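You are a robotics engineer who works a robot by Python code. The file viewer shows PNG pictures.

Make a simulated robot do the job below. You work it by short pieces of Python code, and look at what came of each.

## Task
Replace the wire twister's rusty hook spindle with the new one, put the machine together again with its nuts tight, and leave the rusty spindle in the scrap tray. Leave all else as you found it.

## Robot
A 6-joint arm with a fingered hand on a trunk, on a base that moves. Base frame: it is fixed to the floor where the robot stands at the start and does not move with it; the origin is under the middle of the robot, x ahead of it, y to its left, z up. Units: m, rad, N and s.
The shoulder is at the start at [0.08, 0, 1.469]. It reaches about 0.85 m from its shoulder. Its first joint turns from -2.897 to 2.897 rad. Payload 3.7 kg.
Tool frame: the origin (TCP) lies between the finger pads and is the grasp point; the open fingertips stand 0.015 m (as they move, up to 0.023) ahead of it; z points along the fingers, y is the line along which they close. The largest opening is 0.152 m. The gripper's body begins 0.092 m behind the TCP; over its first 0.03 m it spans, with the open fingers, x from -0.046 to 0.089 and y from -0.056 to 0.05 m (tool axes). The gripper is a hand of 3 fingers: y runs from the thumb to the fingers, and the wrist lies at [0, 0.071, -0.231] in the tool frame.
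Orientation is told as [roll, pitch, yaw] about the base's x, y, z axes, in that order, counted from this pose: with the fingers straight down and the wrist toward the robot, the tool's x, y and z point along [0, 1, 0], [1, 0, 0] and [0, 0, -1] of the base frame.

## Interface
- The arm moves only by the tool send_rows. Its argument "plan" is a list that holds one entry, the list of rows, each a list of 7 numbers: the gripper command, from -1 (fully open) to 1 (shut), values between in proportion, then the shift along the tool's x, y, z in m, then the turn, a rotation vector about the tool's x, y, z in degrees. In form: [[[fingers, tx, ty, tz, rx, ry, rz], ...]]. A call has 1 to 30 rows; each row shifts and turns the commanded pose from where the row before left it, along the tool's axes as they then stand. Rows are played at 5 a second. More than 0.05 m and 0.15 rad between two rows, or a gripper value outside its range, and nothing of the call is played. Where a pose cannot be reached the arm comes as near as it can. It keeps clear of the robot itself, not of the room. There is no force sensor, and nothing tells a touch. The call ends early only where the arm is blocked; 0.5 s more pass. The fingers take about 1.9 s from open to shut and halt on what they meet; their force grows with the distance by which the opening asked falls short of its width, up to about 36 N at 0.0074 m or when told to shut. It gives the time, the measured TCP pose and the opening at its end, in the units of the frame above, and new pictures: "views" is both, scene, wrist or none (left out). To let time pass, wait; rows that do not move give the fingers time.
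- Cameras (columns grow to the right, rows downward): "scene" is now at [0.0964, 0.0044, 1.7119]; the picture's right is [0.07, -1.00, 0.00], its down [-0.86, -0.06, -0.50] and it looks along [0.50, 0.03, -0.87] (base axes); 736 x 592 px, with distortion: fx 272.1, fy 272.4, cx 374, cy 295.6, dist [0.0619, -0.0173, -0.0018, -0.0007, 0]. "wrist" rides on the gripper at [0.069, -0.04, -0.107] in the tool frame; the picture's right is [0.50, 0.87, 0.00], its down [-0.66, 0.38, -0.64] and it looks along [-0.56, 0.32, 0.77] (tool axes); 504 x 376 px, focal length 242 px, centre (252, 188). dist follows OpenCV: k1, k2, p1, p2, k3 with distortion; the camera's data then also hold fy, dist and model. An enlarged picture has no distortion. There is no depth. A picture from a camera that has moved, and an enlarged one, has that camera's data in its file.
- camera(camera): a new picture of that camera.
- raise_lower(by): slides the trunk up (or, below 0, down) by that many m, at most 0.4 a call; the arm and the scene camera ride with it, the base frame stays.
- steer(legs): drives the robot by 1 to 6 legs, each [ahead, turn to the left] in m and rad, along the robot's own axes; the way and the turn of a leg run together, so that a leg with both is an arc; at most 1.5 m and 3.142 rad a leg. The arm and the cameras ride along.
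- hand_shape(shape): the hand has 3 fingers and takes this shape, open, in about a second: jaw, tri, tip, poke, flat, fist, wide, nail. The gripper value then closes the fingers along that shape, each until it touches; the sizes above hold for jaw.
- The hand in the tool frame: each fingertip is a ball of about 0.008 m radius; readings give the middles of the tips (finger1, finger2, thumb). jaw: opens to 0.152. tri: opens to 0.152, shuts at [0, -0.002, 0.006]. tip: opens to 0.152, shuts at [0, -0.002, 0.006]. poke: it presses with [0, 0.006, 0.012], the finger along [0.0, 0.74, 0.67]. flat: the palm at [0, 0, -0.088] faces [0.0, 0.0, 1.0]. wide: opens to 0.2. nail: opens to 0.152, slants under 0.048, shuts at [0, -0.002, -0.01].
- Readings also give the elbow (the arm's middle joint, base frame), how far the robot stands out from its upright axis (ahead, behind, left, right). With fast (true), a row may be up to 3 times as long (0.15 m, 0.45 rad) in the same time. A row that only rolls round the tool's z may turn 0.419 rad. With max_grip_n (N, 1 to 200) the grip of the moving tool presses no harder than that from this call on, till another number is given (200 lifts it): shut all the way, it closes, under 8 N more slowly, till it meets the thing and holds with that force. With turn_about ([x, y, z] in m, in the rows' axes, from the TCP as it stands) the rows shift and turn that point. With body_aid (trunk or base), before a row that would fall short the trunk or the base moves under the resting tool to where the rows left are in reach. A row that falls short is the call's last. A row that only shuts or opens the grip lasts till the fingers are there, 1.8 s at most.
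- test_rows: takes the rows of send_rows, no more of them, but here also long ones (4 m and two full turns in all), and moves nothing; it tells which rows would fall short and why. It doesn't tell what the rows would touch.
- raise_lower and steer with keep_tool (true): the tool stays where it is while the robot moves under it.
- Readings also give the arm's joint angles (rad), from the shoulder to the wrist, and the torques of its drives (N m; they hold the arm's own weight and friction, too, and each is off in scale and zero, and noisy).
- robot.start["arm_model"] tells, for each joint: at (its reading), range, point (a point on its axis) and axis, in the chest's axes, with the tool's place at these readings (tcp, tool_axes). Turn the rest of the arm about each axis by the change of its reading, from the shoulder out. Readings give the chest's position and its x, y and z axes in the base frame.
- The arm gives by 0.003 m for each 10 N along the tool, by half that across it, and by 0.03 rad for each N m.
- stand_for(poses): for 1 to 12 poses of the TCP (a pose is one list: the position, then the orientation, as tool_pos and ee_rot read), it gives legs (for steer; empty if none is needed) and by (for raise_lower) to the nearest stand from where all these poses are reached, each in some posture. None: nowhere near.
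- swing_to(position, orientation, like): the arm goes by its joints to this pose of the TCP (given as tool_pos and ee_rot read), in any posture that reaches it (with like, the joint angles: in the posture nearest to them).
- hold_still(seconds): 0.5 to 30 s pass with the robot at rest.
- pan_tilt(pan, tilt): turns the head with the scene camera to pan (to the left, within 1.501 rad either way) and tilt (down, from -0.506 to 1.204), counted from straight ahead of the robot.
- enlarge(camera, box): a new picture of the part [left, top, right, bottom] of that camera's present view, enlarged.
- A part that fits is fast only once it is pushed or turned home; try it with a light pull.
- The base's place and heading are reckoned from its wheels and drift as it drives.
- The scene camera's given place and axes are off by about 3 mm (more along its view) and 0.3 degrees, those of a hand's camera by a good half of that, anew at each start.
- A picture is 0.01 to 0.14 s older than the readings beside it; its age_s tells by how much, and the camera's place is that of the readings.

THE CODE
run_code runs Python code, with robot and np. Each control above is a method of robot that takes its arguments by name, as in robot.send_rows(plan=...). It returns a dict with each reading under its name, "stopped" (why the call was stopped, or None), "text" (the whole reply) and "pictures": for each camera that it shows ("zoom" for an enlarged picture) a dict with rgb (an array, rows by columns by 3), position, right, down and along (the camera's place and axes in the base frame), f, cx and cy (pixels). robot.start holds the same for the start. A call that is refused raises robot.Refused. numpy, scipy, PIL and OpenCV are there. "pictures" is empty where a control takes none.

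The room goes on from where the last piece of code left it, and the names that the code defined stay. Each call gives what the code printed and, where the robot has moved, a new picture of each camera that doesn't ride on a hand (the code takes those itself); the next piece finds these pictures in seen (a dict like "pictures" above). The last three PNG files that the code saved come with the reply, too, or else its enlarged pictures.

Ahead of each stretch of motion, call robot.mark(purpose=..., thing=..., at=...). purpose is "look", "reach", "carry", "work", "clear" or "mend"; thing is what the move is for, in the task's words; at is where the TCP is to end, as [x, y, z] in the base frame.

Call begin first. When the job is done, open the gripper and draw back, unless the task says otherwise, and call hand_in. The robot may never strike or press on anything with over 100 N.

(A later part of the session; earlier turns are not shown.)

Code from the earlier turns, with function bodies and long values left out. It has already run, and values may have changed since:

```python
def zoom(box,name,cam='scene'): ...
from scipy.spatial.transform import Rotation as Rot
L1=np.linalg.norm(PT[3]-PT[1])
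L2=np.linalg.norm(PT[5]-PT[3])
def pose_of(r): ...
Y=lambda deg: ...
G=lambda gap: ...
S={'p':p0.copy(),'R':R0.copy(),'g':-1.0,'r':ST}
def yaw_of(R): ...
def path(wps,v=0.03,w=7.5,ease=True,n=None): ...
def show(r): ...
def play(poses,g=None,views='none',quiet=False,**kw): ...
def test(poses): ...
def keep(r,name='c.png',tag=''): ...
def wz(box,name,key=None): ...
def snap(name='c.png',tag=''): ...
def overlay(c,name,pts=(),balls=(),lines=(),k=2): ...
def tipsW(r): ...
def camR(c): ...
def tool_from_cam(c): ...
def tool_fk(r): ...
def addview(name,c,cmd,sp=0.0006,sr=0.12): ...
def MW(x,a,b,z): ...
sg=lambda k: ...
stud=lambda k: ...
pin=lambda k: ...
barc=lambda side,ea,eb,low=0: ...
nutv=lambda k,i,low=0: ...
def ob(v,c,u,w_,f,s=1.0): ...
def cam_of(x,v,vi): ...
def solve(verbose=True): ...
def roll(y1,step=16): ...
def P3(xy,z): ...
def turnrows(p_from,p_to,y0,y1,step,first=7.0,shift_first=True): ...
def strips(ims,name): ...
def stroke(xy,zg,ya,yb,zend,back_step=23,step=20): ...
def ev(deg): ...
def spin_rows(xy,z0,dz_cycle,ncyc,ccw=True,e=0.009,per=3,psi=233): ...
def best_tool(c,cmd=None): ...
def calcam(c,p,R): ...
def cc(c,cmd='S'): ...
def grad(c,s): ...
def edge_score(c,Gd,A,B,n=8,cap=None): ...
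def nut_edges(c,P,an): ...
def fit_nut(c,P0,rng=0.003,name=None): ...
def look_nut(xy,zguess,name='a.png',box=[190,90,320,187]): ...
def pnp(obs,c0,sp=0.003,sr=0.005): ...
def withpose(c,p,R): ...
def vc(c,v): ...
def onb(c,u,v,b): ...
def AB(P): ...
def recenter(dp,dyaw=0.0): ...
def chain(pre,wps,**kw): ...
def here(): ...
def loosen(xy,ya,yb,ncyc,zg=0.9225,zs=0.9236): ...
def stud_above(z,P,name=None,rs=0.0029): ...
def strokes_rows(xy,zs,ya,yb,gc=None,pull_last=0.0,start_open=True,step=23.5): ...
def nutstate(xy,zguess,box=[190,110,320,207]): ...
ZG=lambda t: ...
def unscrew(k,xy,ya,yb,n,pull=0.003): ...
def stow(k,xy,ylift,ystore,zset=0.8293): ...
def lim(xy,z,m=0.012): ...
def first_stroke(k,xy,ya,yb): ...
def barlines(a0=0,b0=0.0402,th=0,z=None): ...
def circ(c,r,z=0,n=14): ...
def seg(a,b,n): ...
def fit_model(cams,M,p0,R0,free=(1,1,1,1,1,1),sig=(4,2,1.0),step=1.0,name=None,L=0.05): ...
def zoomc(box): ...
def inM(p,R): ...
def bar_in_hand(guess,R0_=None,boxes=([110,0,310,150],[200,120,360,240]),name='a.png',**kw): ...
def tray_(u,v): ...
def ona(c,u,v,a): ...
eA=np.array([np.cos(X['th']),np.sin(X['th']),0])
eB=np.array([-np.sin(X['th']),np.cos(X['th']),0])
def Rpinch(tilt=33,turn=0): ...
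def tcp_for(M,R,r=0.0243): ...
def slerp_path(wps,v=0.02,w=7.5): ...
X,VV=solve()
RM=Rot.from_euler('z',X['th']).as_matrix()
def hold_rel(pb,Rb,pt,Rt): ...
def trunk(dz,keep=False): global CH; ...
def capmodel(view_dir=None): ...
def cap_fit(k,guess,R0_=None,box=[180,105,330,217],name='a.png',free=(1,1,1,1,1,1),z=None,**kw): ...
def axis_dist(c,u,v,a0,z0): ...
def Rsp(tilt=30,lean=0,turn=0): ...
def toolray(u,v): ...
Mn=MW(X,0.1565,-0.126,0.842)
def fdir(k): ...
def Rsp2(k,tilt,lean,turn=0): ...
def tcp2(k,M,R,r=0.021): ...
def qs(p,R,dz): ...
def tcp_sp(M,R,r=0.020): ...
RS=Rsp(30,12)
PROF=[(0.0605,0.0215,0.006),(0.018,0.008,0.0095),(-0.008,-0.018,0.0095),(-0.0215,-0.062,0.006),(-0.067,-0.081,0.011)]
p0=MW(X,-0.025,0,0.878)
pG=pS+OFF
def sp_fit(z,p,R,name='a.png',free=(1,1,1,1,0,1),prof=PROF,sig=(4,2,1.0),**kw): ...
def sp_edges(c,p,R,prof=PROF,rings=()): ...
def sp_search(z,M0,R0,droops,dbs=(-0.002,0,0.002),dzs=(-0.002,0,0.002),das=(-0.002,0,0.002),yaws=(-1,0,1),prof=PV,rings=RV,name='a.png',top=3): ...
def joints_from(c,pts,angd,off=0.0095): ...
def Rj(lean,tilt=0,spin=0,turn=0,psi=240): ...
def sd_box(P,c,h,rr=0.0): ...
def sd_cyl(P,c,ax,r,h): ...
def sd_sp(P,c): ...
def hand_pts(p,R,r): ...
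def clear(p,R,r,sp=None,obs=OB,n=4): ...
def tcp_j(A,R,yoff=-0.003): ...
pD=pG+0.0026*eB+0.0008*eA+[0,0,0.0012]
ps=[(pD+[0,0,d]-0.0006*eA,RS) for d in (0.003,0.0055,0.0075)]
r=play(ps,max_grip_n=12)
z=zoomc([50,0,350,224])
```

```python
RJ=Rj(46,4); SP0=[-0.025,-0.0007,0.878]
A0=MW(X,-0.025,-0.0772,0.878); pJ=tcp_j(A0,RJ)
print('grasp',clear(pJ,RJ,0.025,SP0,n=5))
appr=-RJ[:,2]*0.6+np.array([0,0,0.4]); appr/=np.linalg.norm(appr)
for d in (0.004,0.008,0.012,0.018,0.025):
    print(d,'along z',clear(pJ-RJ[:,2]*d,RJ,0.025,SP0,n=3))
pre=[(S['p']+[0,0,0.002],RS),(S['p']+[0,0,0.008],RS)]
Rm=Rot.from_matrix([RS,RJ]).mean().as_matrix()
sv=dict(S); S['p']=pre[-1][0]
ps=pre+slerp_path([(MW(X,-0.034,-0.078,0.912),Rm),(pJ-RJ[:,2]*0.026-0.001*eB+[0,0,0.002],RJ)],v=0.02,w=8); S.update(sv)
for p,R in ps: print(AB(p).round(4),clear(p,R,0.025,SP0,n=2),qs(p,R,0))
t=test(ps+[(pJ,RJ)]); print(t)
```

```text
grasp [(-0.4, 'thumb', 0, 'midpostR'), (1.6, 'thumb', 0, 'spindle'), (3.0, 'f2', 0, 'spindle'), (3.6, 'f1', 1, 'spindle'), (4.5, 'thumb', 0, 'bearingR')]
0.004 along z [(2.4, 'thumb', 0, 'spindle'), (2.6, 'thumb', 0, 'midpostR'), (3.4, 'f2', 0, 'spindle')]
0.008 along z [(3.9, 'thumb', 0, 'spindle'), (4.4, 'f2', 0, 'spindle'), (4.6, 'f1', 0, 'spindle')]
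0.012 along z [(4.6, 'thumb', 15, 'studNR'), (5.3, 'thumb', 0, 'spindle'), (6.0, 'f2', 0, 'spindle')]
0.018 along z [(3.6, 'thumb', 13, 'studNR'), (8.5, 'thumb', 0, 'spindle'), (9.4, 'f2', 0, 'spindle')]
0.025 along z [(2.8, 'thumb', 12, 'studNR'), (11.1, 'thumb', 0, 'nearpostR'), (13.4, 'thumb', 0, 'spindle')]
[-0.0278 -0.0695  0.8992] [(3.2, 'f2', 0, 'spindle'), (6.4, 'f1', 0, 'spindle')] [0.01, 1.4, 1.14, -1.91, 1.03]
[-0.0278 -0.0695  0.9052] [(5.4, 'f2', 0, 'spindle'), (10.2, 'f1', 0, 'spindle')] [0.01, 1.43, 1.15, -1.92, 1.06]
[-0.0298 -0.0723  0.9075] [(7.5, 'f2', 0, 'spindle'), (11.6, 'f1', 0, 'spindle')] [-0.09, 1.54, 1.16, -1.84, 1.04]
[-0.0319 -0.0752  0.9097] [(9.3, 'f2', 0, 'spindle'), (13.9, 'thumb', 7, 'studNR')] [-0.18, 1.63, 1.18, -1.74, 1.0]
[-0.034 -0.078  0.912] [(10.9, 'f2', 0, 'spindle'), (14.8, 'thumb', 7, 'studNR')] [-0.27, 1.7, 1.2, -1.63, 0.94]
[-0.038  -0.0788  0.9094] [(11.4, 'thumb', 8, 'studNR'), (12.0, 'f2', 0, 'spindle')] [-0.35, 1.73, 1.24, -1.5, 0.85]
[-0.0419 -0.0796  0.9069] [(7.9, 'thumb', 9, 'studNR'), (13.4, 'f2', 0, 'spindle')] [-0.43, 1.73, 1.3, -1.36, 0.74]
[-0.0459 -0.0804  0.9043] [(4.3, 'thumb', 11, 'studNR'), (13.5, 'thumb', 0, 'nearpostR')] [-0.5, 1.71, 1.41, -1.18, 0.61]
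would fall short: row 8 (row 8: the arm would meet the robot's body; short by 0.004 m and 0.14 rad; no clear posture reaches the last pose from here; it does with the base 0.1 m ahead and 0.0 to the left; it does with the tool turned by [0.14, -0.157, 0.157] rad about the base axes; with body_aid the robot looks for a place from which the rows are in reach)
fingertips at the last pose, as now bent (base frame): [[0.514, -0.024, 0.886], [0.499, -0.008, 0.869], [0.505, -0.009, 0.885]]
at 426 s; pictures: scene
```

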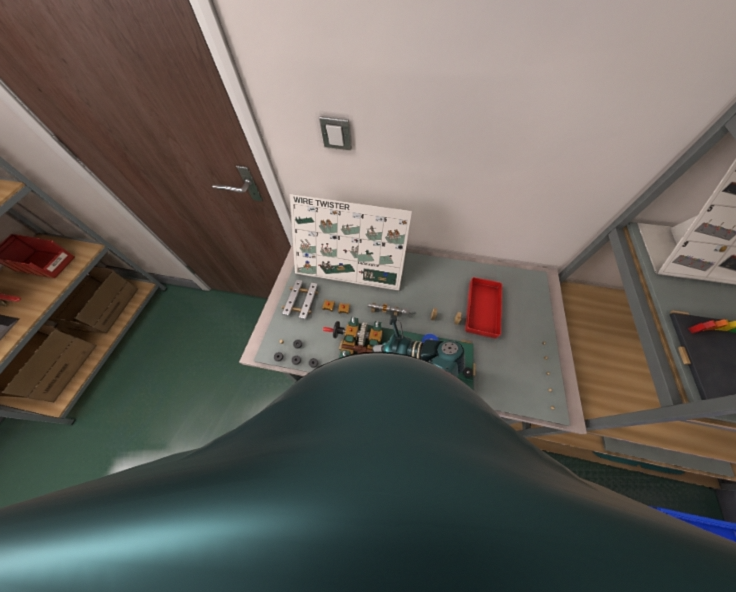

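```python
def tcp_j(A,R,k='thumb',yoff=-0.003): return np.array(A)-R@(fdir(k)*(-yoff)+[0,0,0.006])
for lean in (40,46,52):
    R=Rj(lean,4,psi=360); p=tcp_j(A0,R)
    print(lean,clear(p,R,0.025,SP0,n=4))
    for dz in (0,-0.05,-0.104):
        print('   dz',dz,[qs(pp,R,dz) for pp in (p,p+[0,0,0.03],p+[0,0,0.07],tcp_j(MW(X,0.06,-0.1,0.948),R))])
    print('  ',test([(p,R)])[:200]); print('  ',test([(p+[0,0,0.07],R)])[:200])
for lean in (10,20,30,40,46):
    R=Rj(lean,0,psi=360)
    print('new',lean,[qs(tcp_j(Mn+[0,0,h],R),R,dz) for dz,h in ((-0.104,0),(-0.104,0.1),(-0.07,0),(-0.04,0))])
for lean in (0,10,20,30):
    R=Rj(lean,0,turn=-93,psi=360); M=MW(X,0.187,-0.403,0.828)
    print('tray',lean,[qs(tcp_j(M+[0,0,h],R),R,dz) for dz,h in ((-0.104,0),(-0.104,0.1),(-0.07,0),(0,0.104))])
for lean in (30,35,38,40,42):
    R=Rj(lean,4); p=tcp_j(A0,R,'f2'); print('f2',lean,qs(p,R,0),test([(p,R)])[:60],'|',qs(p+[0,0,0.07],R,0),test([(p+[0,0,0.07],R)])[:60])
```

```text
40 [(-1.4, 'f1', 0, 'midpostR'), (1.6, 'f1', 0, 'spindle'), (3.0, 'thumb', 0, 'spindle'), (3.4, 'f1', 0, 'bearingR')]
   dz 0 [[-0.29, 1.86, 0.05, -1.57, 0.01], [-0.3, 1.98, 0.05, -1.68, 0.01], [-0.29, 2.13, 0.06, -1.84, 0.02], [-0.04, 1.9, 0.06, -1.86, -0.07]]
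   dz -0.05 [[-0.3, 2.06, 0.05, -1.76, 0.02], [-0.29, 2.17, 0.06, -1.88, 0.03], [-0.26, 2.3, 0.06, -2.04, 0.04], [-0.0, 2.06, 0.06, -2.05, -0.06]]
   dz -0.104 [[-0.27, 2.25, 0.06, -1.97, 0.03], [-0.24, 2.34, 0.06, -2.1, 0.04], [-0.17, 2.46, 0.07, -2.28, 0.05], [0.07, 2.2, 0.07, -2.27, -0.04]]
   every row is in reach
fingertips at the last pose, as now bent (base frame): [[0.517, 0.004, 0.887], [0.515, -0.024, 0.885], [0.506, -0.009, 0.885]]
   would fall short: row 1 (row 1: joint 5 at its end (1 is at the shoulder); short by 0.039 m and 1.187 rad; another posture of the arm reaches the last pose; with body_aid the robot looks for a place f
46 [(-0.4, 'f1', 0, 'midpostR'), (1.6, 'f1', 0, 'spindle'), (3.0, 'thumb', 0, 'spindle'), (3.6, 'f2', 1, 'spindle')]
   dz 0 [[-0.35, 1.87, 0.05, -1.4, 0.01], [-0.37, 1.99, 0.05, -1.52, 0.01], [-0.37, 2.14, 0.05, -1.67, 0.02], [-0.11, 1.93, 0.06, -1.72, -0.08]]
   dz -0.05 [[-0.37, 2.07, 0.05, -1.59, 0.02], [-0.36, 2.18, 0.05, -1.71, 0.02], [-0.34, 2.31, 0.05, -1.87, 0.03], [-0.08, 2.09, 0.06, -1.91, -0.07]]
   dz -0.104 [[-0.35, 2.26, 0.05, -1.8, 0.03], [-0.33, 2.36, 0.05, -1.93, 0.03], [-0.27, 2.48, 0.05, -2.11, 0.04], [-0.01, 2.25, 0.07, -2.13, -0.06]]
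   every row is in reach
fingertips at the last pose, as now bent (base frame): [[0.516, 0.004, 0.887], [0.514, -0.024, 0.886], [0.505, -0.009, 0.885]]
   every row is in reach
fingertips at the last pose, as now bent (base frame): [[0.517, 0.004, 0.957], [0.514, -0.024, 0.956], [0.506, -0.009, 0.955]]
52 [(0.8, 'f1', 0, 'midpostR'), (1.6, 'f1', 0, 'spindle'), (2.3, 'f1', 18, 'studNR'), (3.0, 'thumb', 0, 'spindle')]
   dz 0 [[-0.41, 1.85, 0.04, -1.23, 0.01], [-0.43, 1.97, 0.04, -1.34, 0.01], [-0.44, 2.13, 0.04, -1.48, 0.02], [-0.18, 1.94, 0.06, -1.56, -0.1]]
   dz -0.05 [[-0.43, 2.05, 0.04, -1.41, 0.02], [-0.44, 2.17, 0.04, -1.52, 0.02], [-0.42, 2.31, 0.04, -1.68, 0.03], [-0.16, 2.12, 0.07, -1.75, -0.08]]
   dz -0.104 [[-0.43, 2.26, 0.04, -1.62, 0.02], [-0.41, 2.36, 0.04, -1.74, 0.03], [-0.36, 2.49, 0.04, -1.92, 0.04], [-0.1, 2.28, 0.07, -1.97, -0.07]]
   would fall short: row 1 (row 1: the arm would meet the robot's body; short by 0.001 m and 0.087 rad; no clear posture reaches the last pose from here; it does with the base -0.1 m ahead and 0.0 to the
   would fall short: row 1 (row 1: the arm would meet the robot's body; short by 0.005 m and 0.157 rad; the last pose is in reach with the trunk moved by -0.1 m; with body_aid the robot looks for a place
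new 10 [[0.69, 0.83, -0.02, -2.05, -0.05], [0.7, 1.21, -0.03, -2.43, -0.06], [0.75, 0.59, -0.02, -1.86, -0.04], None]
new 20 [[0.51, 1.18, -0.02, -2.04, -0.05], [0.56, 1.47, -0.02, -2.38, -0.06], [0.52, 1.03, -0.02, -1.9, -0.05], [0.55, 0.86, -0.02, -1.76, -0.05]]
new 30 [[0.37, 1.39, -0.01, -1.94, -0.06], [0.44, 1.67, -0.01, -2.28, -0.06], [0.37, 1.26, -0.01, -1.81, -0.05], [0.38, 1.13, -0.01, -1.69, -0.05]]
new 40 [[0.24, 1.54, 0.0, -1.78, -0.06], [0.31, 1.82, 0.0, -2.14, -0.06], [0.24, 1.41, 0.0, -1.65, -0.06], [0.25, 1.28, 0.0, -1.53, -0.06]]
new 46 [[0.17, 1.6, 0.01, -1.66, -0.06], [0.24, 1.89, 0.01, -2.03, -0.06], [0.17, 1.47, 0.01, -1.53, -0.06], [0.18, 1.34, 0.01, -1.41, -0.06]]
tray 0 [None, None, None, None]
tray 10 [None, None, None, None]
tray 20 [None, None, None, None]
tray 30 [None, [0.97, 0.58, 0.16, -1.62, 1.18], None, None]
f2 30 [-0.38, 1.75, 1.12, -1.06, 1.14] every row is in reach
fingertips at the last pose, as now be | [-0.42, 2.05, 1.01, -1.18, 1.39] would fall short: row 1 (row 1: the arm would meet the robot
f2 35 [-0.41, 1.72, 1.23, -1.04, 0.97] every row is in reach
fingertips at the last pose, as now be | [-0.46, 2.02, 1.11, -1.14, 1.23] would fall short: row 1 (row 1: the arm would meet the robot
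f2 38 [-0.42, 1.69, 1.3, -1.04, 0.86] would fall short: row 1 (row 1: the arm would meet the robot | [-0.48, 2.0, 1.17, -1.12, 1.13] would fall short: row 1 (row 1: the arm would meet the robot
f2 40 [-0.42, 1.67, 1.34, -1.04, 0.79] would fall short: row 1 (row 1: the arm would meet the robot | [-0.49, 1.98, 1.21, -1.11, 1.06] would fall short: row 1 (row 1: the arm would meet the robot
f2 42 [-0.43, 1.64, 1.38, -1.05, 0.72] would fall short: row 1 (row 1: the arm would meet the robot | [-0.5, 1.96, 1.26, -1.11, 0.99] would fall short: row 1 (row 1: the arm would meet the robot
at 426 s; pictures: scene
```

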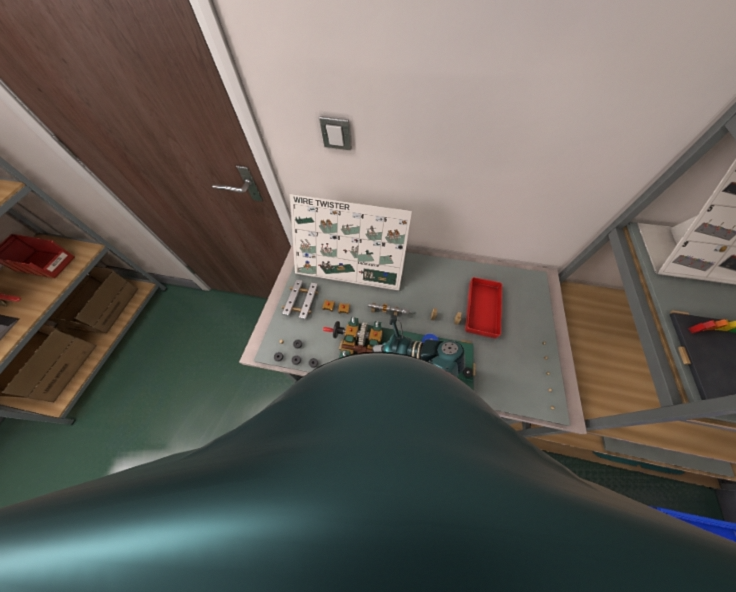

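```python
for lean in (5,15,25,35):
    R=Rj(lean,0,turn=-93,psi=360); M=MW(X,0.187,-0.403,0.828)
    print('tray',lean,[qs(tcp_j(M+[0,0,h],R),R,dz) for dz,h in ((-0.14,0),(-0.18,0),(-0.22,0),(-0.26,0),(-0.18,0.05))])
for lean in (0,15):
    R=Rj(lean,0,turn=87,psi=360); M=MW(X,0.293,-0.403,0.828)
    print('tray+',lean,[qs(tcp_j(M+[0,0,h],R),R,dz) for dz,h in ((-0.104,0),(-0.18,0),(-0.22,0),(-0.26,0))])
for lean in (10,15,20):
    R=Rj(lean,0,psi=360); print('new',lean,[qs(tcp_j(Mn+[0,0,h],R),R,dz) for dz,h in ((-0.09,0),(-0.08,0),(-0.07,0),(-0.06,0),(-0.06,0.02))],clear(tcp_j(Mn,R),R,0.025,n=2))
RJ=Rj(47,4,psi=360); pJ=tcp_j(A0,RJ)
pre=[(S['p']+[0,0,0.002],RS),(S['p']+[0,0,0.008],RS)]
Rm=Rot.from_matrix([RS,RJ]).mean().as_matrix()
pP=pJ-RJ[:,2]*0.022-0.001*eB+[0,0,0.004]
sv=dict(S); S['p']=pre[-1][0]
ps=pre+slerp_path([(MW(X,-0.034,-0.082,0.914),Rm),(pP,RJ)],v=0.02,w=8.4); S.update(sv)
for p,R in ps: print(AB(p).round(4),clear(p,R,0.025,SP0,n=2),qs(p,R,0))
t=test(ps+[(pJ,RJ)]); print(t)
```

```text
tray 5 [None, None, None, None, None]
tray 15 [None, None, None, None, None]
tray 25 [None, None, [1.02, 0.55, 0.24, -1.68, 1.15], [1.01, 0.73, 0.25, -1.84, 1.19], [1.01, 0.61, 0.24, -1.73, 1.16]]
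tray 35 [None, [0.95, 0.5, 0.08, -1.49, 1.2], [0.91, 0.75, 0.08, -1.69, 1.22], [0.92, 0.89, 0.08, -1.84, 1.23], [0.91, 0.79, 0.08, -1.73, 1.22]]
tray+ 0 [None, None, None, None]
tray+ 15 [None, None, None, None]
new 10 [[0.71, 0.75, -0.02, -1.98, -0.05], [0.73, 0.68, -0.02, -1.93, -0.05], [0.75, 0.59, -0.02, -1.86, -0.04], [0.79, 0.46, -0.02, -1.77, -0.04], [0.73, 0.68, -0.02, -1.93, -0.05]] [(18.2, 'thumb', 0, 'mat'), (24.7, 'f1', 0, 'mat')]
new 15 [[0.6, 0.96, -0.02, -2.0, -0.05], [0.61, 0.91, -0.02, -1.96, -0.05], [0.62, 0.85, -0.02, -1.91, -0.05], [0.63, 0.79, -0.02, -1.86, -0.05], [0.61, 0.91, -0.02, -1.96, -0.05]] [(15.5, 'body', 3, 'studFR'), (16.3, 'thumb', 0, 'mat')]
new 20 [[0.52, 1.12, -0.02, -1.98, -0.05], [0.52, 1.07, -0.02, -1.94, -0.05], [0.52, 1.03, -0.02, -1.9, -0.05], [0.53, 0.97, -0.02, -1.86, -0.05], [0.52, 1.07, -0.02, -1.94, -0.05]] [(5.4, 'body', 3, 'studFR'), (14.5, 'thumb', 0, 'mat')]
[-0.0278 -0.0695  0.8992] [(3.2, 'f2', 0, 'spindle'), (6.4, 'f1', 0, 'spindle')] [0.01, 1.4, 1.14, -1.91, 1.03]
[-0.0278 -0.0695  0.9052] [(5.4, 'f2', 0, 'spindle'), (10.2, 'f1', 0, 'spindle')] [0.01, 1.43, 1.15, -1.92, 1.06]
[-0.0286 -0.0713  0.9065] [(5.0, 'f2', 0, 'spindle'), (8.8, 'thumb', 7, 'studNR')] [-0.01, 1.49, 1.08, -1.95, 0.99]
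[-0.0295 -0.073   0.9077] [(4.1, 'thumb', 8, 'studNR'), (5.1, 'f2', 0, 'spindle')] [-0.03, 1.56, 1.01, -1.97, 0.92]
[-0.0304 -0.0748  0.909 ] [(-0.1, 'thumb', 8, 'studNR'), (6.6, 'f2', 0, 'spindle')] [-0.05, 1.62, 0.94, -1.98, 0.84]
[-0.0313 -0.0766  0.9102] [(-3.1, 'thumb', 9, 'studNR'), (8.3, 'thumb', 0, 'nearpostR')] [-0.07, 1.68, 0.86, -1.99, 0.76]
[-0.0322 -0.0784  0.9115] [(-3.0, 'thumb', 9, 'studNR'), (7.8, 'thumb', 0, 'nearpostR')] [-0.09, 1.74, 0.78, -1.99, 0.68]
[-0.0331 -0.0802  0.9127] [(0.5, 'thumb', 11, 'studNR'), (8.1, 'thumb', 0, 'nearpostR')] [-0.12, 1.8, 0.69, -1.98, 0.59]
[-0.034 -0.082  0.914] [(5.3, 'thumb', 9, 'studNR'), (9.4, 'thumb', 0, 'nearpostR')] [-0.15, 1.85, 0.61, -1.96, 0.5]
[-0.0353 -0.0817  0.9125] [(8.2, 'thumb', 0, 'nearpostR'), (8.7, 'thumb', 8, 'studNR')] [-0.19, 1.89, 0.52, -1.92, 0.41]
[-0.0367 -0.0815  0.9109] [(8.1, 'thumb', 2, 'nearpostR'), (12.0, 'thumb', 6, 'studNR')] [-0.23, 1.92, 0.44, -1.86, 0.32]
[-0.038  -0.0812  0.9094] [(8.2, 'thumb', 6, 'nearpostR'), (13.3, 'thumb', 0, 'bearingR')] [-0.26, 1.95, 0.36, -1.8, 0.24]
[-0.0394 -0.081   0.9079] [(9.1, 'thumb', 9, 'nearpostR'), (13.1, 'thumb', 0, 'bearingR')] [-0.3, 1.97, 0.28, -1.72, 0.17]
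[-0.0407 -0.0807  0.9063] [(11.8, 'thumb', 9, 'nearpostR'), (12.8, 'thumb', 0, 'spindle')] [-0.34, 1.98, 0.2, -1.63, 0.1]
[-0.042  -0.0804  0.9048] [(12.5, 'thumb', 0, 'spindle'), (12.7, 'f1', 11, 'studNR')] [-0.38, 1.98, 0.12, -1.53, 0.05]
[-0.0434 -0.0802  0.9032] [(5.0, 'f1', 12, 'studNR'), (12.2, 'thumb', 0, 'spindle')] [-0.42, 1.97, 0.05, -1.43, -0.0]
would fall short: row 16 (row 16: the arm would meet the robot's body; short by 0.002 m and 0.122 rad; another posture of the arm reaches the last pose; with body_aid the robot looks for a place from which the rows are in reach)
fingertips at the last pose, as now bent (base frame): [[0.516, 0.004, 0.887], [0.514, -0.024, 0.886], [0.505, -0.009, 0.885]]
at 426 s; pictures: scene
```

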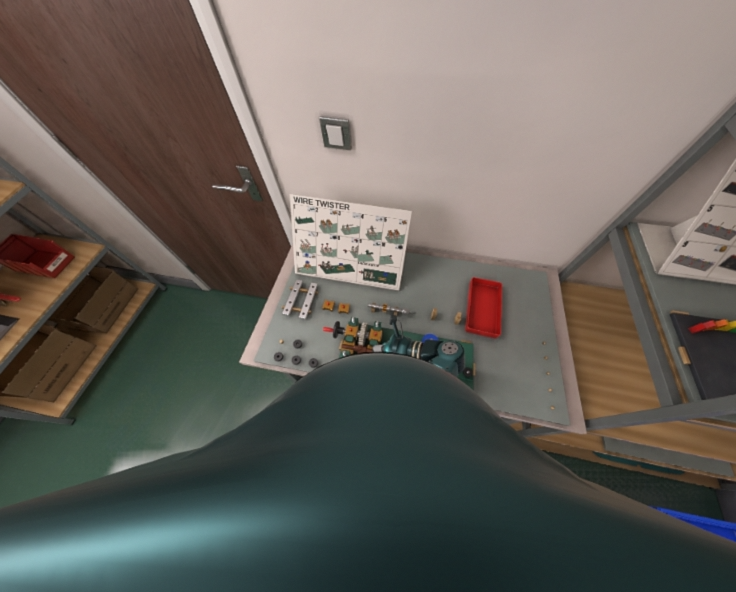

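```python
for turn in (-80,-86,-93,-105):
  for lean in (-10,0,10,20):
    R=Rj(lean,8,turn=turn,psi=240); M=MW(X,0.187,-0.41,0.828)
    print('f2',turn,lean,[qs(tcp_j(M+[0,0,h],R,'f2'),R,dz) for dz,h in ((-0.07,0),(-0.104,0),(-0.104,0.05),(0,0.104))])
for turn in (-100,-109):
  for lean in (5,15,25):
    R=Rj(lean,4,turn=turn,psi=360); M=MW(X,0.187,-0.405,0.830)
    print('th',turn,lean,[qs(tcp_j(M+[0,0,h],R),R,dz) for dz,h in ((-0.104,0),(-0.14,0),(-0.18,0),(-0.22,0))])
print(L1,L2)
for lean,tilt,r_,db in ((33,8,0.0235,0),(34,8,0.023,-0.001),(34,10,0.0235,-0.001),(35,10,0.0235,-0.001)):
    R=Rj(lean,tilt); p=tcp_j(A0+db*eB,R,'f2',yoff=-0.003); print(lean,tilt,r_,clear(p,R,r_,SP0,n=5),qs(p,R,0),qs(p+[0,0,0.02],R,0),test([(p,R)])[:40],test([(p+[0,0,0.02],R)])[:40])
```

```text
f2 -80 -10 [None, None, [0.8, 0.69, 0.49, -0.88, 2.71], None]
f2 -80 0 [None, [0.71, 0.68, 0.43, -0.64, 2.65], [0.65, 0.97, 0.33, -0.86, 2.78], [0.71, 0.68, 0.43, -0.64, 2.65]]
f2 -80 10 [[0.64, 0.63, 0.33, -0.39, 2.64], [0.58, 0.89, 0.22, -0.58, 2.75], [0.55, 1.13, 0.17, -0.78, 2.82], [0.58, 0.89, 0.22, -0.58, 2.75]]
f2 -80 20 [[0.54, 0.76, -0.02, -0.29, 2.88], [0.49, 0.99, -0.01, -0.46, 2.88], [0.46, 1.22, -0.01, -0.67, 2.87], [0.49, 0.99, -0.01, -0.46, 2.88]]
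f2 -86 -10 [None, None, [0.76, 0.78, 0.39, -0.87, 2.88], None]
f2 -86 0 [None, [0.68, 0.73, 0.28, -0.62, 2.86], [0.64, 1.0, 0.21, -0.84, 2.94], [0.68, 0.73, 0.28, -0.62, 2.86]]
f2 -86 10 [[0.64, 0.63, 0.05, -0.37, 2.98], [0.58, 0.89, 0.03, -0.56, 2.99], [0.55, 1.13, 0.03, -0.77, 3.0], [0.58, 0.89, 0.03, -0.56, 2.99]]
f2 -86 20 [[0.56, 0.72, -0.42, -0.3, -2.94], [0.5, 0.96, -0.27, -0.47, -3.1], [0.48, 1.2, -0.19, -0.68, 3.09], [0.5, 0.96, -0.27, -0.47, -3.1]]
f2 -93 -10 [None, [0.81, 0.46, 0.38, -0.58, 2.92], [0.72, 0.86, 0.27, -0.86, 3.07], [0.81, 0.46, 0.38, -0.58, 2.92]]
f2 -93 0 [[0.79, 0.37, 0.16, -0.34, 3.04], [0.66, 0.76, 0.09, -0.61, 3.11], [0.62, 1.03, 0.07, -0.83, 3.14], [0.66, 0.76, 0.09, -0.61, 3.11]]
f2 -93 10 [[0.65, 0.61, -0.28, -0.37, -2.9], [0.58, 0.88, -0.19, -0.57, -3.0], [0.55, 1.12, -0.15, -0.78, -3.06], [0.58, 0.88, -0.19, -0.57, -3.0]]
f2 -93 20 [[0.6, 0.64, -0.8, -0.36, -2.49], [0.53, 0.91, -0.54, -0.51, -2.78], [0.5, 1.16, -0.4, -0.71, -2.95], [0.53, 0.91, -0.54, -0.51, -2.78]]
f2 -105 -10 [None, [0.73, 0.65, 0.07, -0.62, -2.91], [0.67, 0.95, 0.05, -0.86, -2.89], [0.73, 0.65, 0.07, -0.62, -2.91]]
f2 -105 0 [[0.77, 0.41, -0.35, -0.39, -2.59], [0.66, 0.78, -0.22, -0.63, -2.74], [0.62, 1.04, -0.18, -0.85, -2.81], [0.66, 0.78, -0.22, -0.63, -2.74]]
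f2 -105 10 [[0.72, 0.48, -0.78, -0.44, -2.27], [0.62, 0.81, -0.53, -0.63, -2.55], [0.58, 1.07, -0.42, -0.83, -2.71], [0.62, 0.81, -0.53, -0.63, -2.55]]
f2 -105 20 [None, [0.62, 0.75, -0.88, -0.63, -2.32], [0.57, 1.04, -0.68, -0.8, -2.58], [0.62, 0.75, -0.88, -0.63, -2.32]]
th -100 5 [None, None, None, None]
th -100 15 [None, None, None, [1.06, 0.48, 0.43, -1.65, 1.16]]
th -100 25 [None, None, [0.98, 0.48, 0.27, -1.5, 1.19], [0.94, 0.73, 0.27, -1.7, 1.24]]
th -109 5 [None, None, None, None]
th -109 15 [None, None, None, [1.03, 0.53, 0.44, -1.61, 1.32]]
th -109 25 [None, None, [1.06, 0.31, 0.27, -1.36, 1.32], [0.97, 0.67, 0.27, -1.62, 1.39]]
0.3431037889618825 0.26410018932215856
33 8 0.0235 [(-0.7, 'thumb', 1, 'midpostR'), (1.0, 'thumb', 0, 'spindle'), (1.5, 'f2', 0, 'spindle'), (2.7, 'thumb', 0, 'bearingR'), (3.2, 'f1', 0, 'spindle')] [-0.37, 1.69, 1.23, -1.17, 1.0] [-0.38, 1.79, 1.2, -1.2, 1.07] every row is in reach
fingertips at the  every row is in reach
fingertips at the 
34 8 0.023 [(0.1, 'thumb', 0, 'spindle'), (0.6, 'thumb', 1, 'midpostR'), (1.0, 'f2', 0, 'spindle'), (2.7, 'thumb', 0, 'bearingR'), (3.0, 'f1', 1, 'spindle')] [-0.37, 1.69, 1.24, -1.18, 0.97] [-0.39, 1.78, 1.21, -1.2, 1.04] every row is in reach
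fingertips at the  every row is in reach
fingertips at the 
34 10 0.0235 [(0.6, 'thumb', 0, 'spindle'), (0.7, 'thumb', 1, 'midpostR'), (1.5, 'f2', 0, 'spindle'), (3.1, 'f1', 1, 'spindle'), (3.5, 'thumb', 0, 'bearingR')] [-0.35, 1.66, 1.26, -1.24, 0.95] [-0.37, 1.76, 1.23, -1.27, 1.03] every row is in reach
fingertips at the  every row is in reach
fingertips at the 
35 10 0.0235 [(0.6, 'thumb', 0, 'spindle'), (0.9, 'thumb', 1, 'midpostR'), (1.5, 'f2', 0, 'spindle'), (3.1, 'f1', 1, 'spindle'), (3.7, 'thumb', 0, 'bearingR')] [-0.35, 1.65, 1.27, -1.24, 0.92] [-0.38, 1.75, 1.25, -1.27, 1.0] every row is in reach
fingertips at the  every row is in reach
fingertips at the
at 426 s; pictures: scene
```

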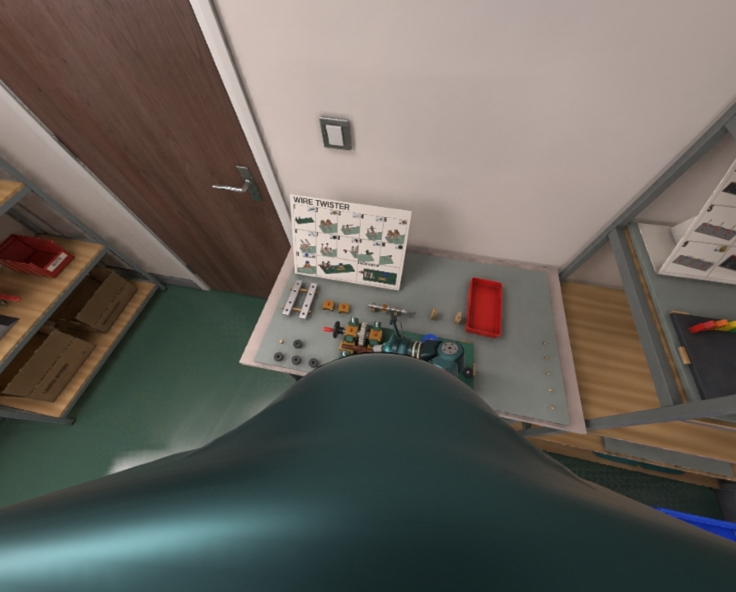

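```python
RJ=Rj(35,8); A0=MW(X,-0.025,-0.0775,0.878); pJ=tcp_j(A0,RJ,'f2'); RO=0.0237; GJ=G(2*(RO-0.008))
pP=pJ-RJ[:,2]*0.010+[0,0,0.013]
for p in (pJ,pJ-RJ[:,2]*0.005,pJ-RJ[:,2]*0.010,pJ-RJ[:,2]*0.010+[0,0,0.006],pP): print(clear(p,RJ,RO,SP0,n=3),qs(p,RJ,0))
pre=[(S['p']+[0,0,0.001],RS),(S['p']+[0,0,0.006],RS)]
sv=dict(S); S['p']=pre[-1][0]
ps=pre+slerp_path([(pP+[0,0,0.002],RJ)],v=0.02,w=7)+[(pP,RJ)]; S.update(sv)
for p,R in ps: print(AB(p).round(4),clear(p,R,RO,SP0,n=2),qs(p,R,0))
t=test(ps+[(pJ-RJ[:,2]*0.010,RJ),(pJ,RJ)]); print(t)
if t.startswith('every') and min(clear(p,R,RO,SP0,n=1)[0][0] for p,R in ps[1:])>0.5:
    robot.mark(purpose='mend',thing='rusty hook spindle',at=list(pJ))
    r=play(ps,g=GJ); c=snap('c.png','spread pre')
```

```text
[(-0.3, 'thumb', 1, 'midpostR'), (1.1, 'thumb', 0, 'spindle'), (1.7, 'f2', 0, 'spindle')] [-0.37, 1.68, 1.26, -1.18, 0.94]
[(1.7, 'thumb', 0, 'spindle'), (2.3, 'f2', 0, 'spindle'), (2.9, 'thumb', 0, 'midpostR')] [-0.38, 1.7, 1.25, -1.19, 0.94]
[(3.2, 'thumb', 0, 'spindle'), (3.9, 'f2', 0, 'spindle'), (4.3, 'f1', 0, 'spindle')] [-0.39, 1.72, 1.25, -1.21, 0.95]
[(3.7, 'f2', 0, 'spindle'), (8.1, 'thumb', 0, 'spindle'), (9.4, 'f1', 0, 'spindle')] [-0.4, 1.75, 1.24, -1.22, 0.98]
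[(5.4, 'f2', 0, 'spindle'), (14.5, 'thumb', 0, 'spindle'), (14.9, 'f2', 0, 'bearingR')] [-0.41, 1.78, 1.23, -1.22, 1.0]
[-0.0278 -0.0695  0.8982] [(2.1, 'f2', 0, 'spindle'), (4.9, 'f1', 0, 'spindle')] [0.01, 1.39, 1.14, -1.91, 1.03]
[-0.0278 -0.0695  0.9032] [(3.9, 'f2', 0, 'spindle'), (8.1, 'f1', 0, 'spindle')] [0.01, 1.42, 1.14, -1.92, 1.05]
[-0.0284 -0.0712  0.904 ] [(4.6, 'f2', 0, 'spindle'), (8.4, 'f1', 0, 'spindle')] [-0.07, 1.51, 1.16, -1.84, 1.06]
[-0.029  -0.0729  0.9047] [(5.3, 'f2', 0, 'spindle'), (8.9, 'f1', 0, 'spindle')] [-0.14, 1.59, 1.16, -1.74, 1.06]
[-0.0297 -0.0746  0.9055] [(5.7, 'f2', 0, 'spindle'), (10.2, 'f1', 0, 'spindle')] [-0.21, 1.66, 1.17, -1.64, 1.06]
[-0.0303 -0.0763  0.9062] [(6.1, 'f2', 0, 'spindle'), (12.3, 'f1', 0, 'spindle')] [-0.28, 1.72, 1.18, -1.52, 1.05]
[-0.031 -0.078  0.907] [(6.2, 'f2', 0, 'spindle'), (14.7, 'f1', 0, 'spindle')] [-0.35, 1.76, 1.2, -1.39, 1.03]
[-0.0316 -0.0797  0.9077] [(6.3, 'f2', 0, 'spindle'), (15.8, 'f2', 0, 'bearingR')] [-0.41, 1.79, 1.23, -1.23, 1.01]
[-0.0316 -0.0797  0.9057] [(5.4, 'f2', 0, 'spindle'), (14.5, 'thumb', 0, 'spindle')] [-0.41, 1.78, 1.23, -1.22, 1.0]
every row is in reach
fingertips at the last pose, as now bent (base frame): [[0.516, -0.024, 0.884], [0.497, -0.008, 0.871], [0.507, -0.01, 0.885]]
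t 429.2 pos [ 0.4996 -0.0114  0.9059] rpy [  27.62   22.57 -118.32] yaw 241.68 gap 0.0306 stop None
   cmd-meas mm [ 2.7  0.3 -0.2] deg [-0.28 -0.73 -0.97] tips [[0.0214, 0.0121, 0.0059], [-0.0216, 0.012, 0.0066], [0.0002, -0.0239, 0.0057]] chest [0.1366, -0.0012, 1.4756]
   q [0.62, -0.4, 0.0, 1.785, 1.216, -1.257, 1.014] tq [-0.15, 0.46, 0.8, 4.93, 0.93, -0.27, -0.19]
pic 23 spread pre
at 429 s; pictures: scene, c.png
```

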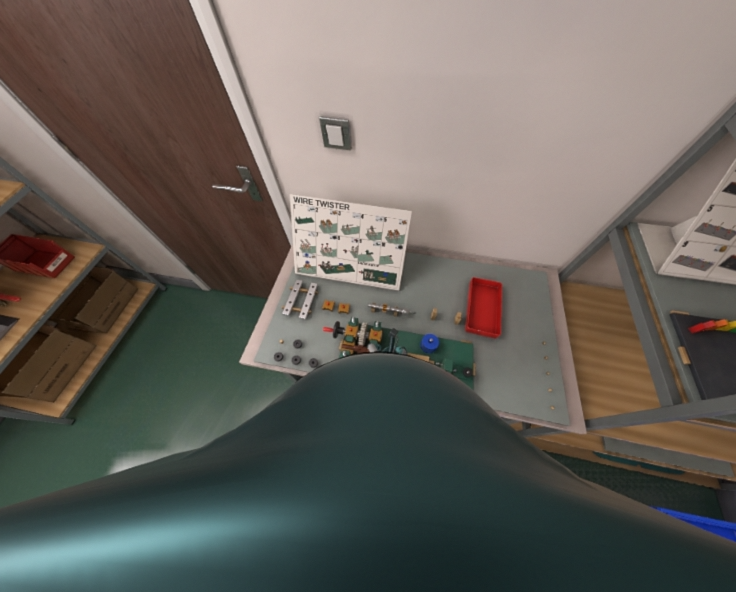

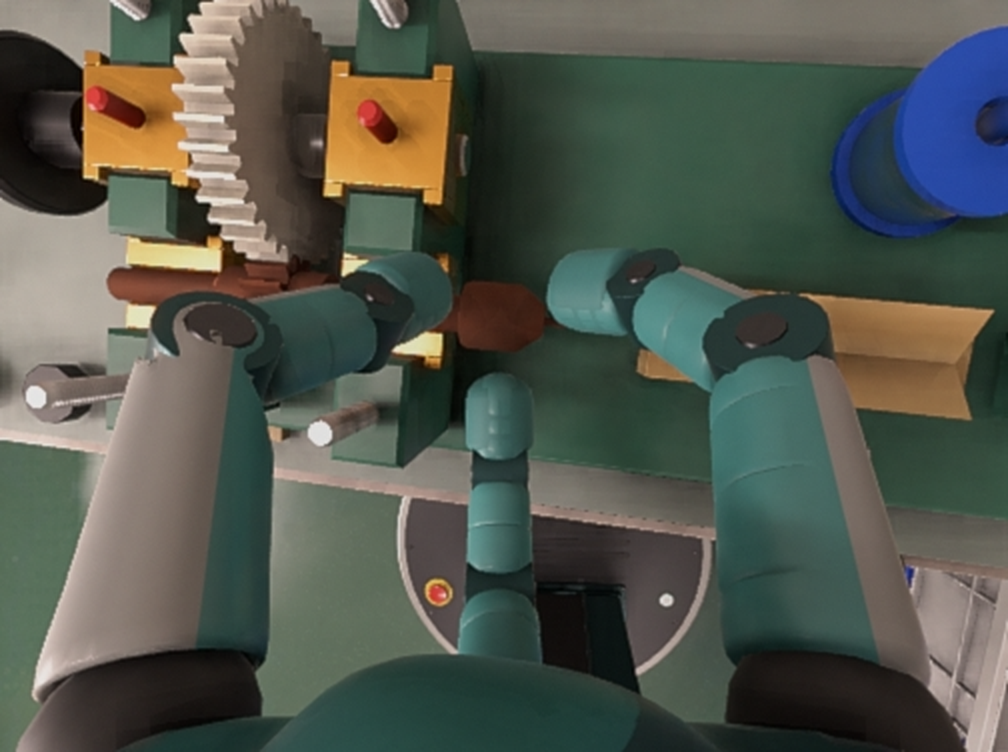

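```python
robot.mark(purpose='reach',thing='rusty hook spindle',at=list(pJ))
ps=[(pJ-RJ[:,2]*0.011+[0,0,0.004],RJ),(pJ-RJ[:,2]*0.007,RJ),(pJ-RJ[:,2]*0.002,RJ),(pJ,RJ)]
r=play(ps); z=zoomc([40,60,340,284]); ZR7=z; cz=cc(z,None)
E=sp_edges(cz,p0,RM,PROF+[(-0.082,-0.090,0.011,0.006)],((0.062,0.005),(-0.082,0.011),(-0.066,0.011)))
overlay(cz,'a.png',lines=[e@RM.T+p0-0.0007*eB for e in E],pts=[pin(k)(X) for k in ('FR','FL')] if False else [MW(X,0.025,-0.0402,0.9077),MW(X,-0.0583,-0.0402,0.9229)],k=2)
print([AB(t).round(4) for t in tipsW(r)]); print(clear(*pose_of(r),RO,SP0,n=4))
```

```text
t 430.3 pos [ 0.5064 -0.0097  0.8849] rpy [  27.62   22.57 -118.2 ] yaw 241.8 gap 0.0309 stop None
   cmd-meas mm [ 1.7 -0.8 -0.3] deg [-0.28 -0.73 -1.09] tips [[0.0214, 0.0121, 0.0059], [-0.0216, 0.012, 0.0066], [0.0001, -0.0231, 0.0064]] chest [0.1362, -0.0005, 1.4777]
   q [0.59, -0.367, 0.0, 1.681, 1.244, -1.206, 0.953] tq [0.1, 0.31, 0.82, 4.57, 0.93, -0.36, -0.16]
[array([-0.0121, -0.0976,  0.8846]), array([-0.0445, -0.0767,  0.8656]), array([-0.0165, -0.0569,  0.8886])]
[(-0.1, 'thumb', 0, 'spindle'), (1.1, 'thumb', 0, 'midpostR'), (2.1, 'f1', 0, 'spindle'), (3.1, 'f2', 0, 'spindle')]
at 430 s; pictures: scene, a.png
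```

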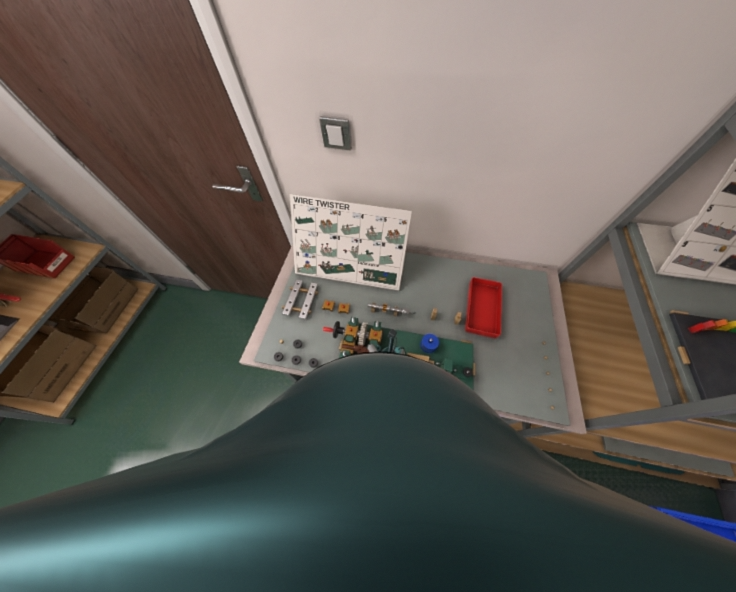

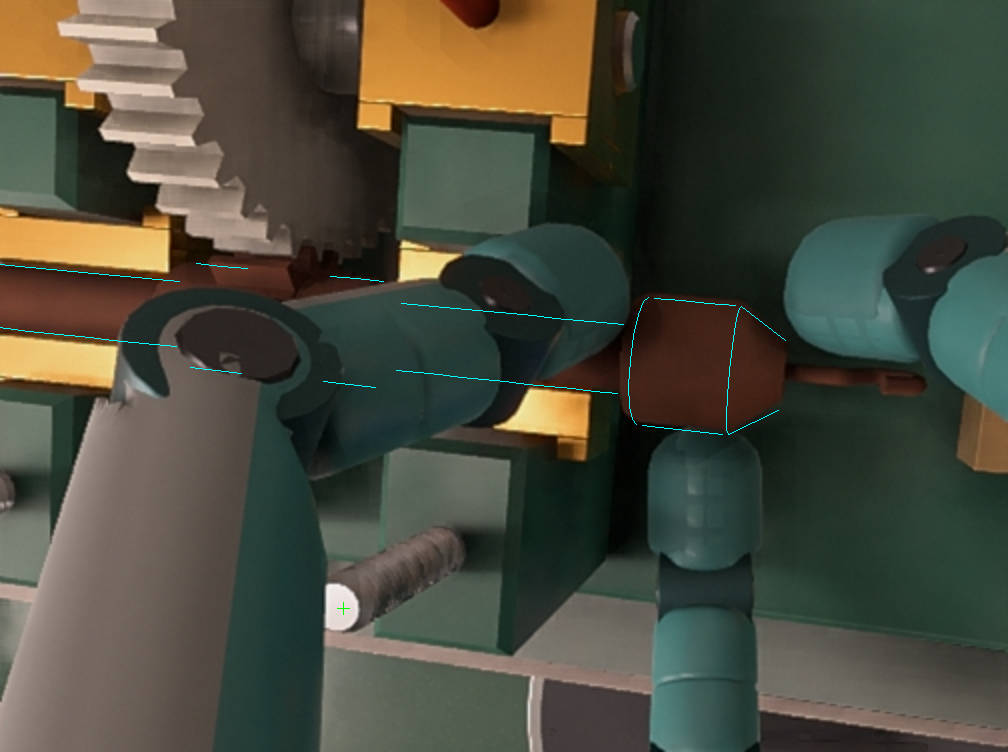

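```python
pm,Rm_=pose_of(S['r']); S['R']=Rm_; S['p']=pm+np.array([0.0005,0,-0.0003])
RJm=S['R'].copy(); pC=S['p']-0.0011*(RJm@fdir('f2'))
robot.mark(purpose='reach',thing='rusty hook spindle',at=list(pC))
r=play([(pC,RJm),(pC,RJm),(pC,RJm),(pC,RJm)],g=[GJ,1.0,1.0,1.0],max_grip_n=20); print([AB(t).round(4) for t in tipsW(r)])
z=zoomc([20,60,340,299]); ZR8=z; cz=cc(z,None)
E=sp_edges(cz,p0,RM,PROF+[(-0.082,-0.090,0.011,0.006)],((0.062,0.005),(-0.082,0.011),(-0.066,0.011)))
overlay(cz,'a.png',lines=[e@RM.T+p0-0.0007*eB for e in E],k=2)
```

```text
t 432.5 pos [ 0.5081 -0.009   0.8844] rpy [  27.67   22.46 -118.03] yaw 241.97 gap 0.0255 stop None
   cmd-meas mm [-0.3 -0.8  0.8] deg [ 0.13 -0.01 -0.15] tips [[0.0148, 0.0077, 0.0055], [-0.0161, 0.0091, 0.0056], [-0.0002, -0.0193, 0.0049]] chest [0.1367, -0.0002, 1.4777]
   q [0.585, -0.363, 0.0, 1.677, 1.243, -1.203, 0.955] tq [-0.34, 1.04, 0.79, 5.85, 1.16, -0.06, -0.19]
[array([-0.0142, -0.0898,  0.8833]), array([-0.0383, -0.0762,  0.8694]), array([-0.0173, -0.0593,  0.8877])]
at 432 s; pictures: scene, a.png
```

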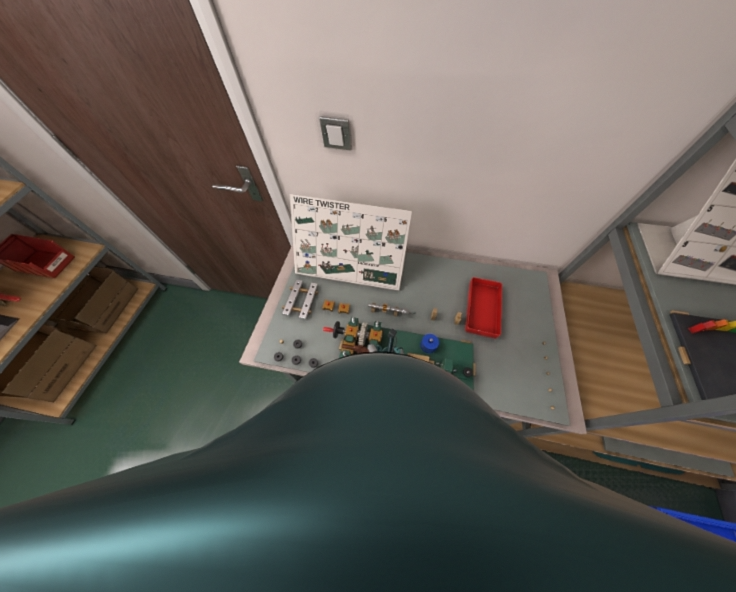

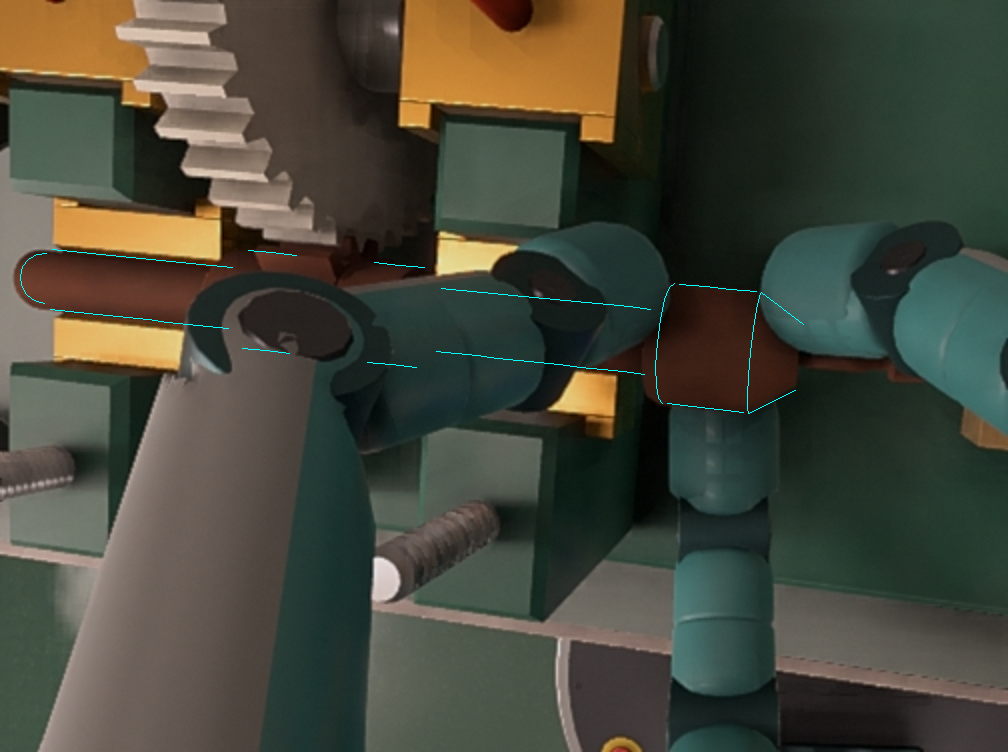

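```python
robot.mark(purpose='carry',thing='rusty hook spindle',at=list(pC+[0,0,0.018]))
ps=[(pC+[0,0,d],RJm) for d in (0.003,0.008,0.014,0.018)]
print(test(ps)[:60])
r=play(ps); print([AB(t).round(4) for t in tipsW(r)])
z=zoomc([20,60,340,299]); ZR9=z
PJ=[(0.0605,0.030,0.006),(-0.070,-0.078,0.011),(-0.094,-0.101,0.001)]; RJG=((0.062,0.0052),)
pt,Rt=best_tool(ZR8,None); pt2,Rt2=best_tool(z,None); print('moved',(pt2-pt).round(4))
cz=cc(z,None); p1=p0-0.0003*eB+(pt2-pt)
E=sp_edges(cz,p1,RM,PROF+[(-0.082,-0.090,0.011,0.006)],((0.062,0.005),(-0.082,0.011),(-0.066,0.011)))
overlay(cz,'a.png',lines=[e@RM.T+p1 for e in E],k=2)
```

```text
every row is in reach
fingertips at the last pose, as now be
t 433.6 pos [ 0.5089 -0.0092  0.9019] rpy [  27.9    22.63 -118.32] yaw 241.68 gap 0.0254 stop None
   cmd-meas mm [-1.1 -0.6  1.3] deg [0.07 0.26 0.22] tips [[0.0142, 0.0082, 0.0053], [-0.0161, 0.0091, 0.0056], [-0.0002, -0.0193, 0.0049]] chest [0.1367, -0.0002, 1.4777]
   q [0.581, -0.386, 0.0, 1.763, 1.227, -1.211, 1.018] tq [-0.05, 0.83, 0.79, 6.2, 1.46, -0.16, -0.17]
[array([-0.0142, -0.0901,  0.9006]), array([-0.0374, -0.0762,  0.8869]), array([-0.0163, -0.0595,  0.9052])]
moved [0.001  0.0001 0.0179]
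at 434 s; pictures: scene, a.png
```

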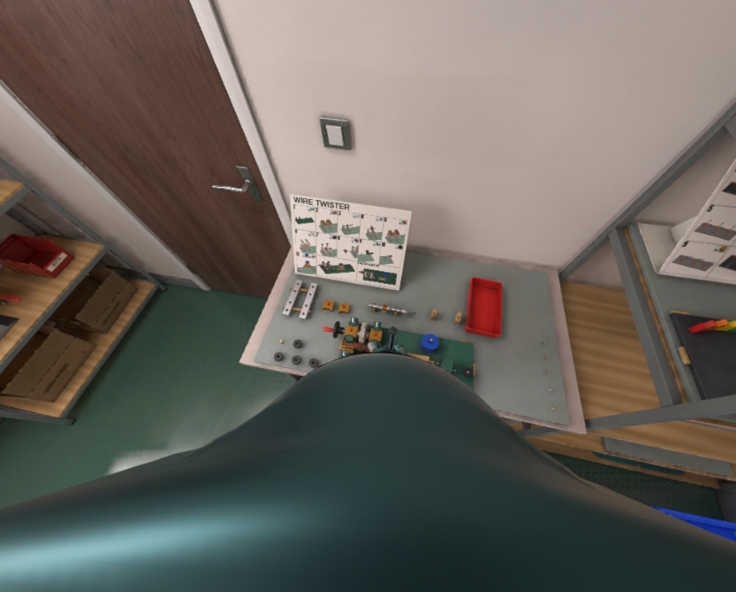

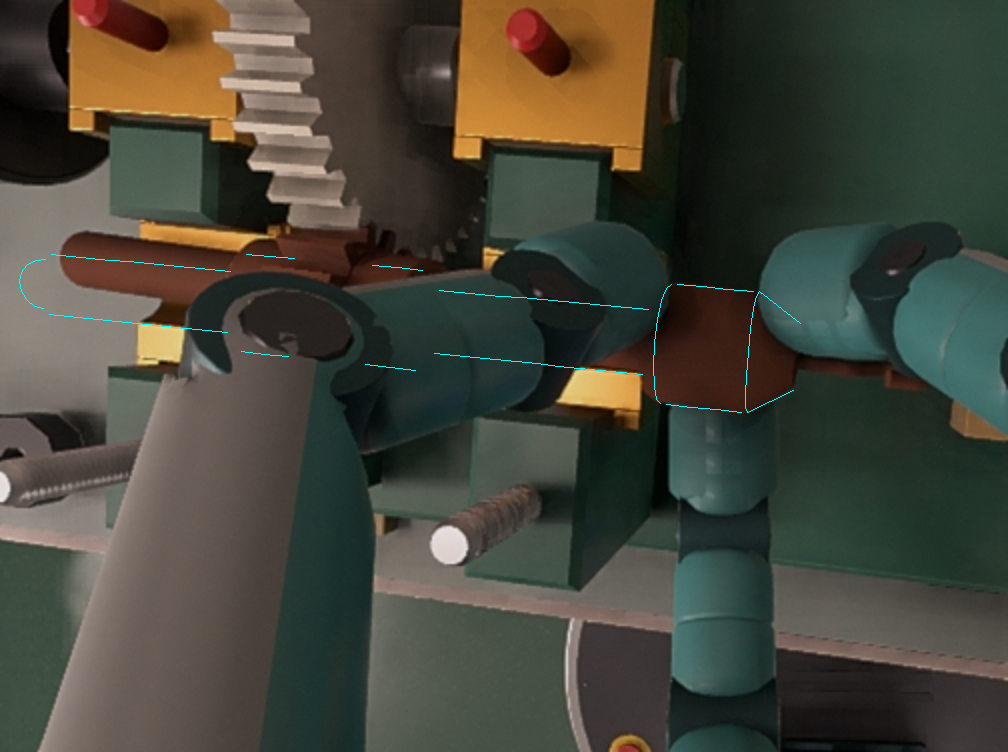

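```python
PJ=[(0.0605,0.036,0.006),(-0.070,-0.078,0.011),(-0.094,-0.101,0.001)]; RJG=((0.062,0.0052),)
o=sp_search(ZR9,MW(X,-0.0243,-0.0763,0.896),RM,(0,1.5,3,4.5,6),yaws=(-3,-2,-1,0),das=(0,),dbs=(0,),dzs=(0,),prof=PJ,rings=RJG,top=3)
z=zoomc([20,60,340,299]); print(np.abs(z['rgb'].astype(int)-ZR9['rgb']).mean())
zz=zoom([320,310,420,375],'z1.png')
```

```text
0.364 [ 0.1  0.9 -0.1  4.8 -3.1]
   0.365 [ 0.2  0.8  0.9  5.4 -3.1]
   0.365 [ 0.2  0.8  1.4  5.7 -3.1]
pinion [-0.0212  0.0003  0.8918] chuck(-76) [-0.0241 -0.0755  0.8969] left end [-0.0188  0.0621  0.8877] droop deg 3.83 yaw -2.23
   tip b -90.9 radial 10.4 angle 18
   tip b -77.0 radial 16.8 angle -146
   tip b -60.8 radial 11.9 angle 56
4.181556413936733
at 434 s; pictures: a.png, z1.png
```

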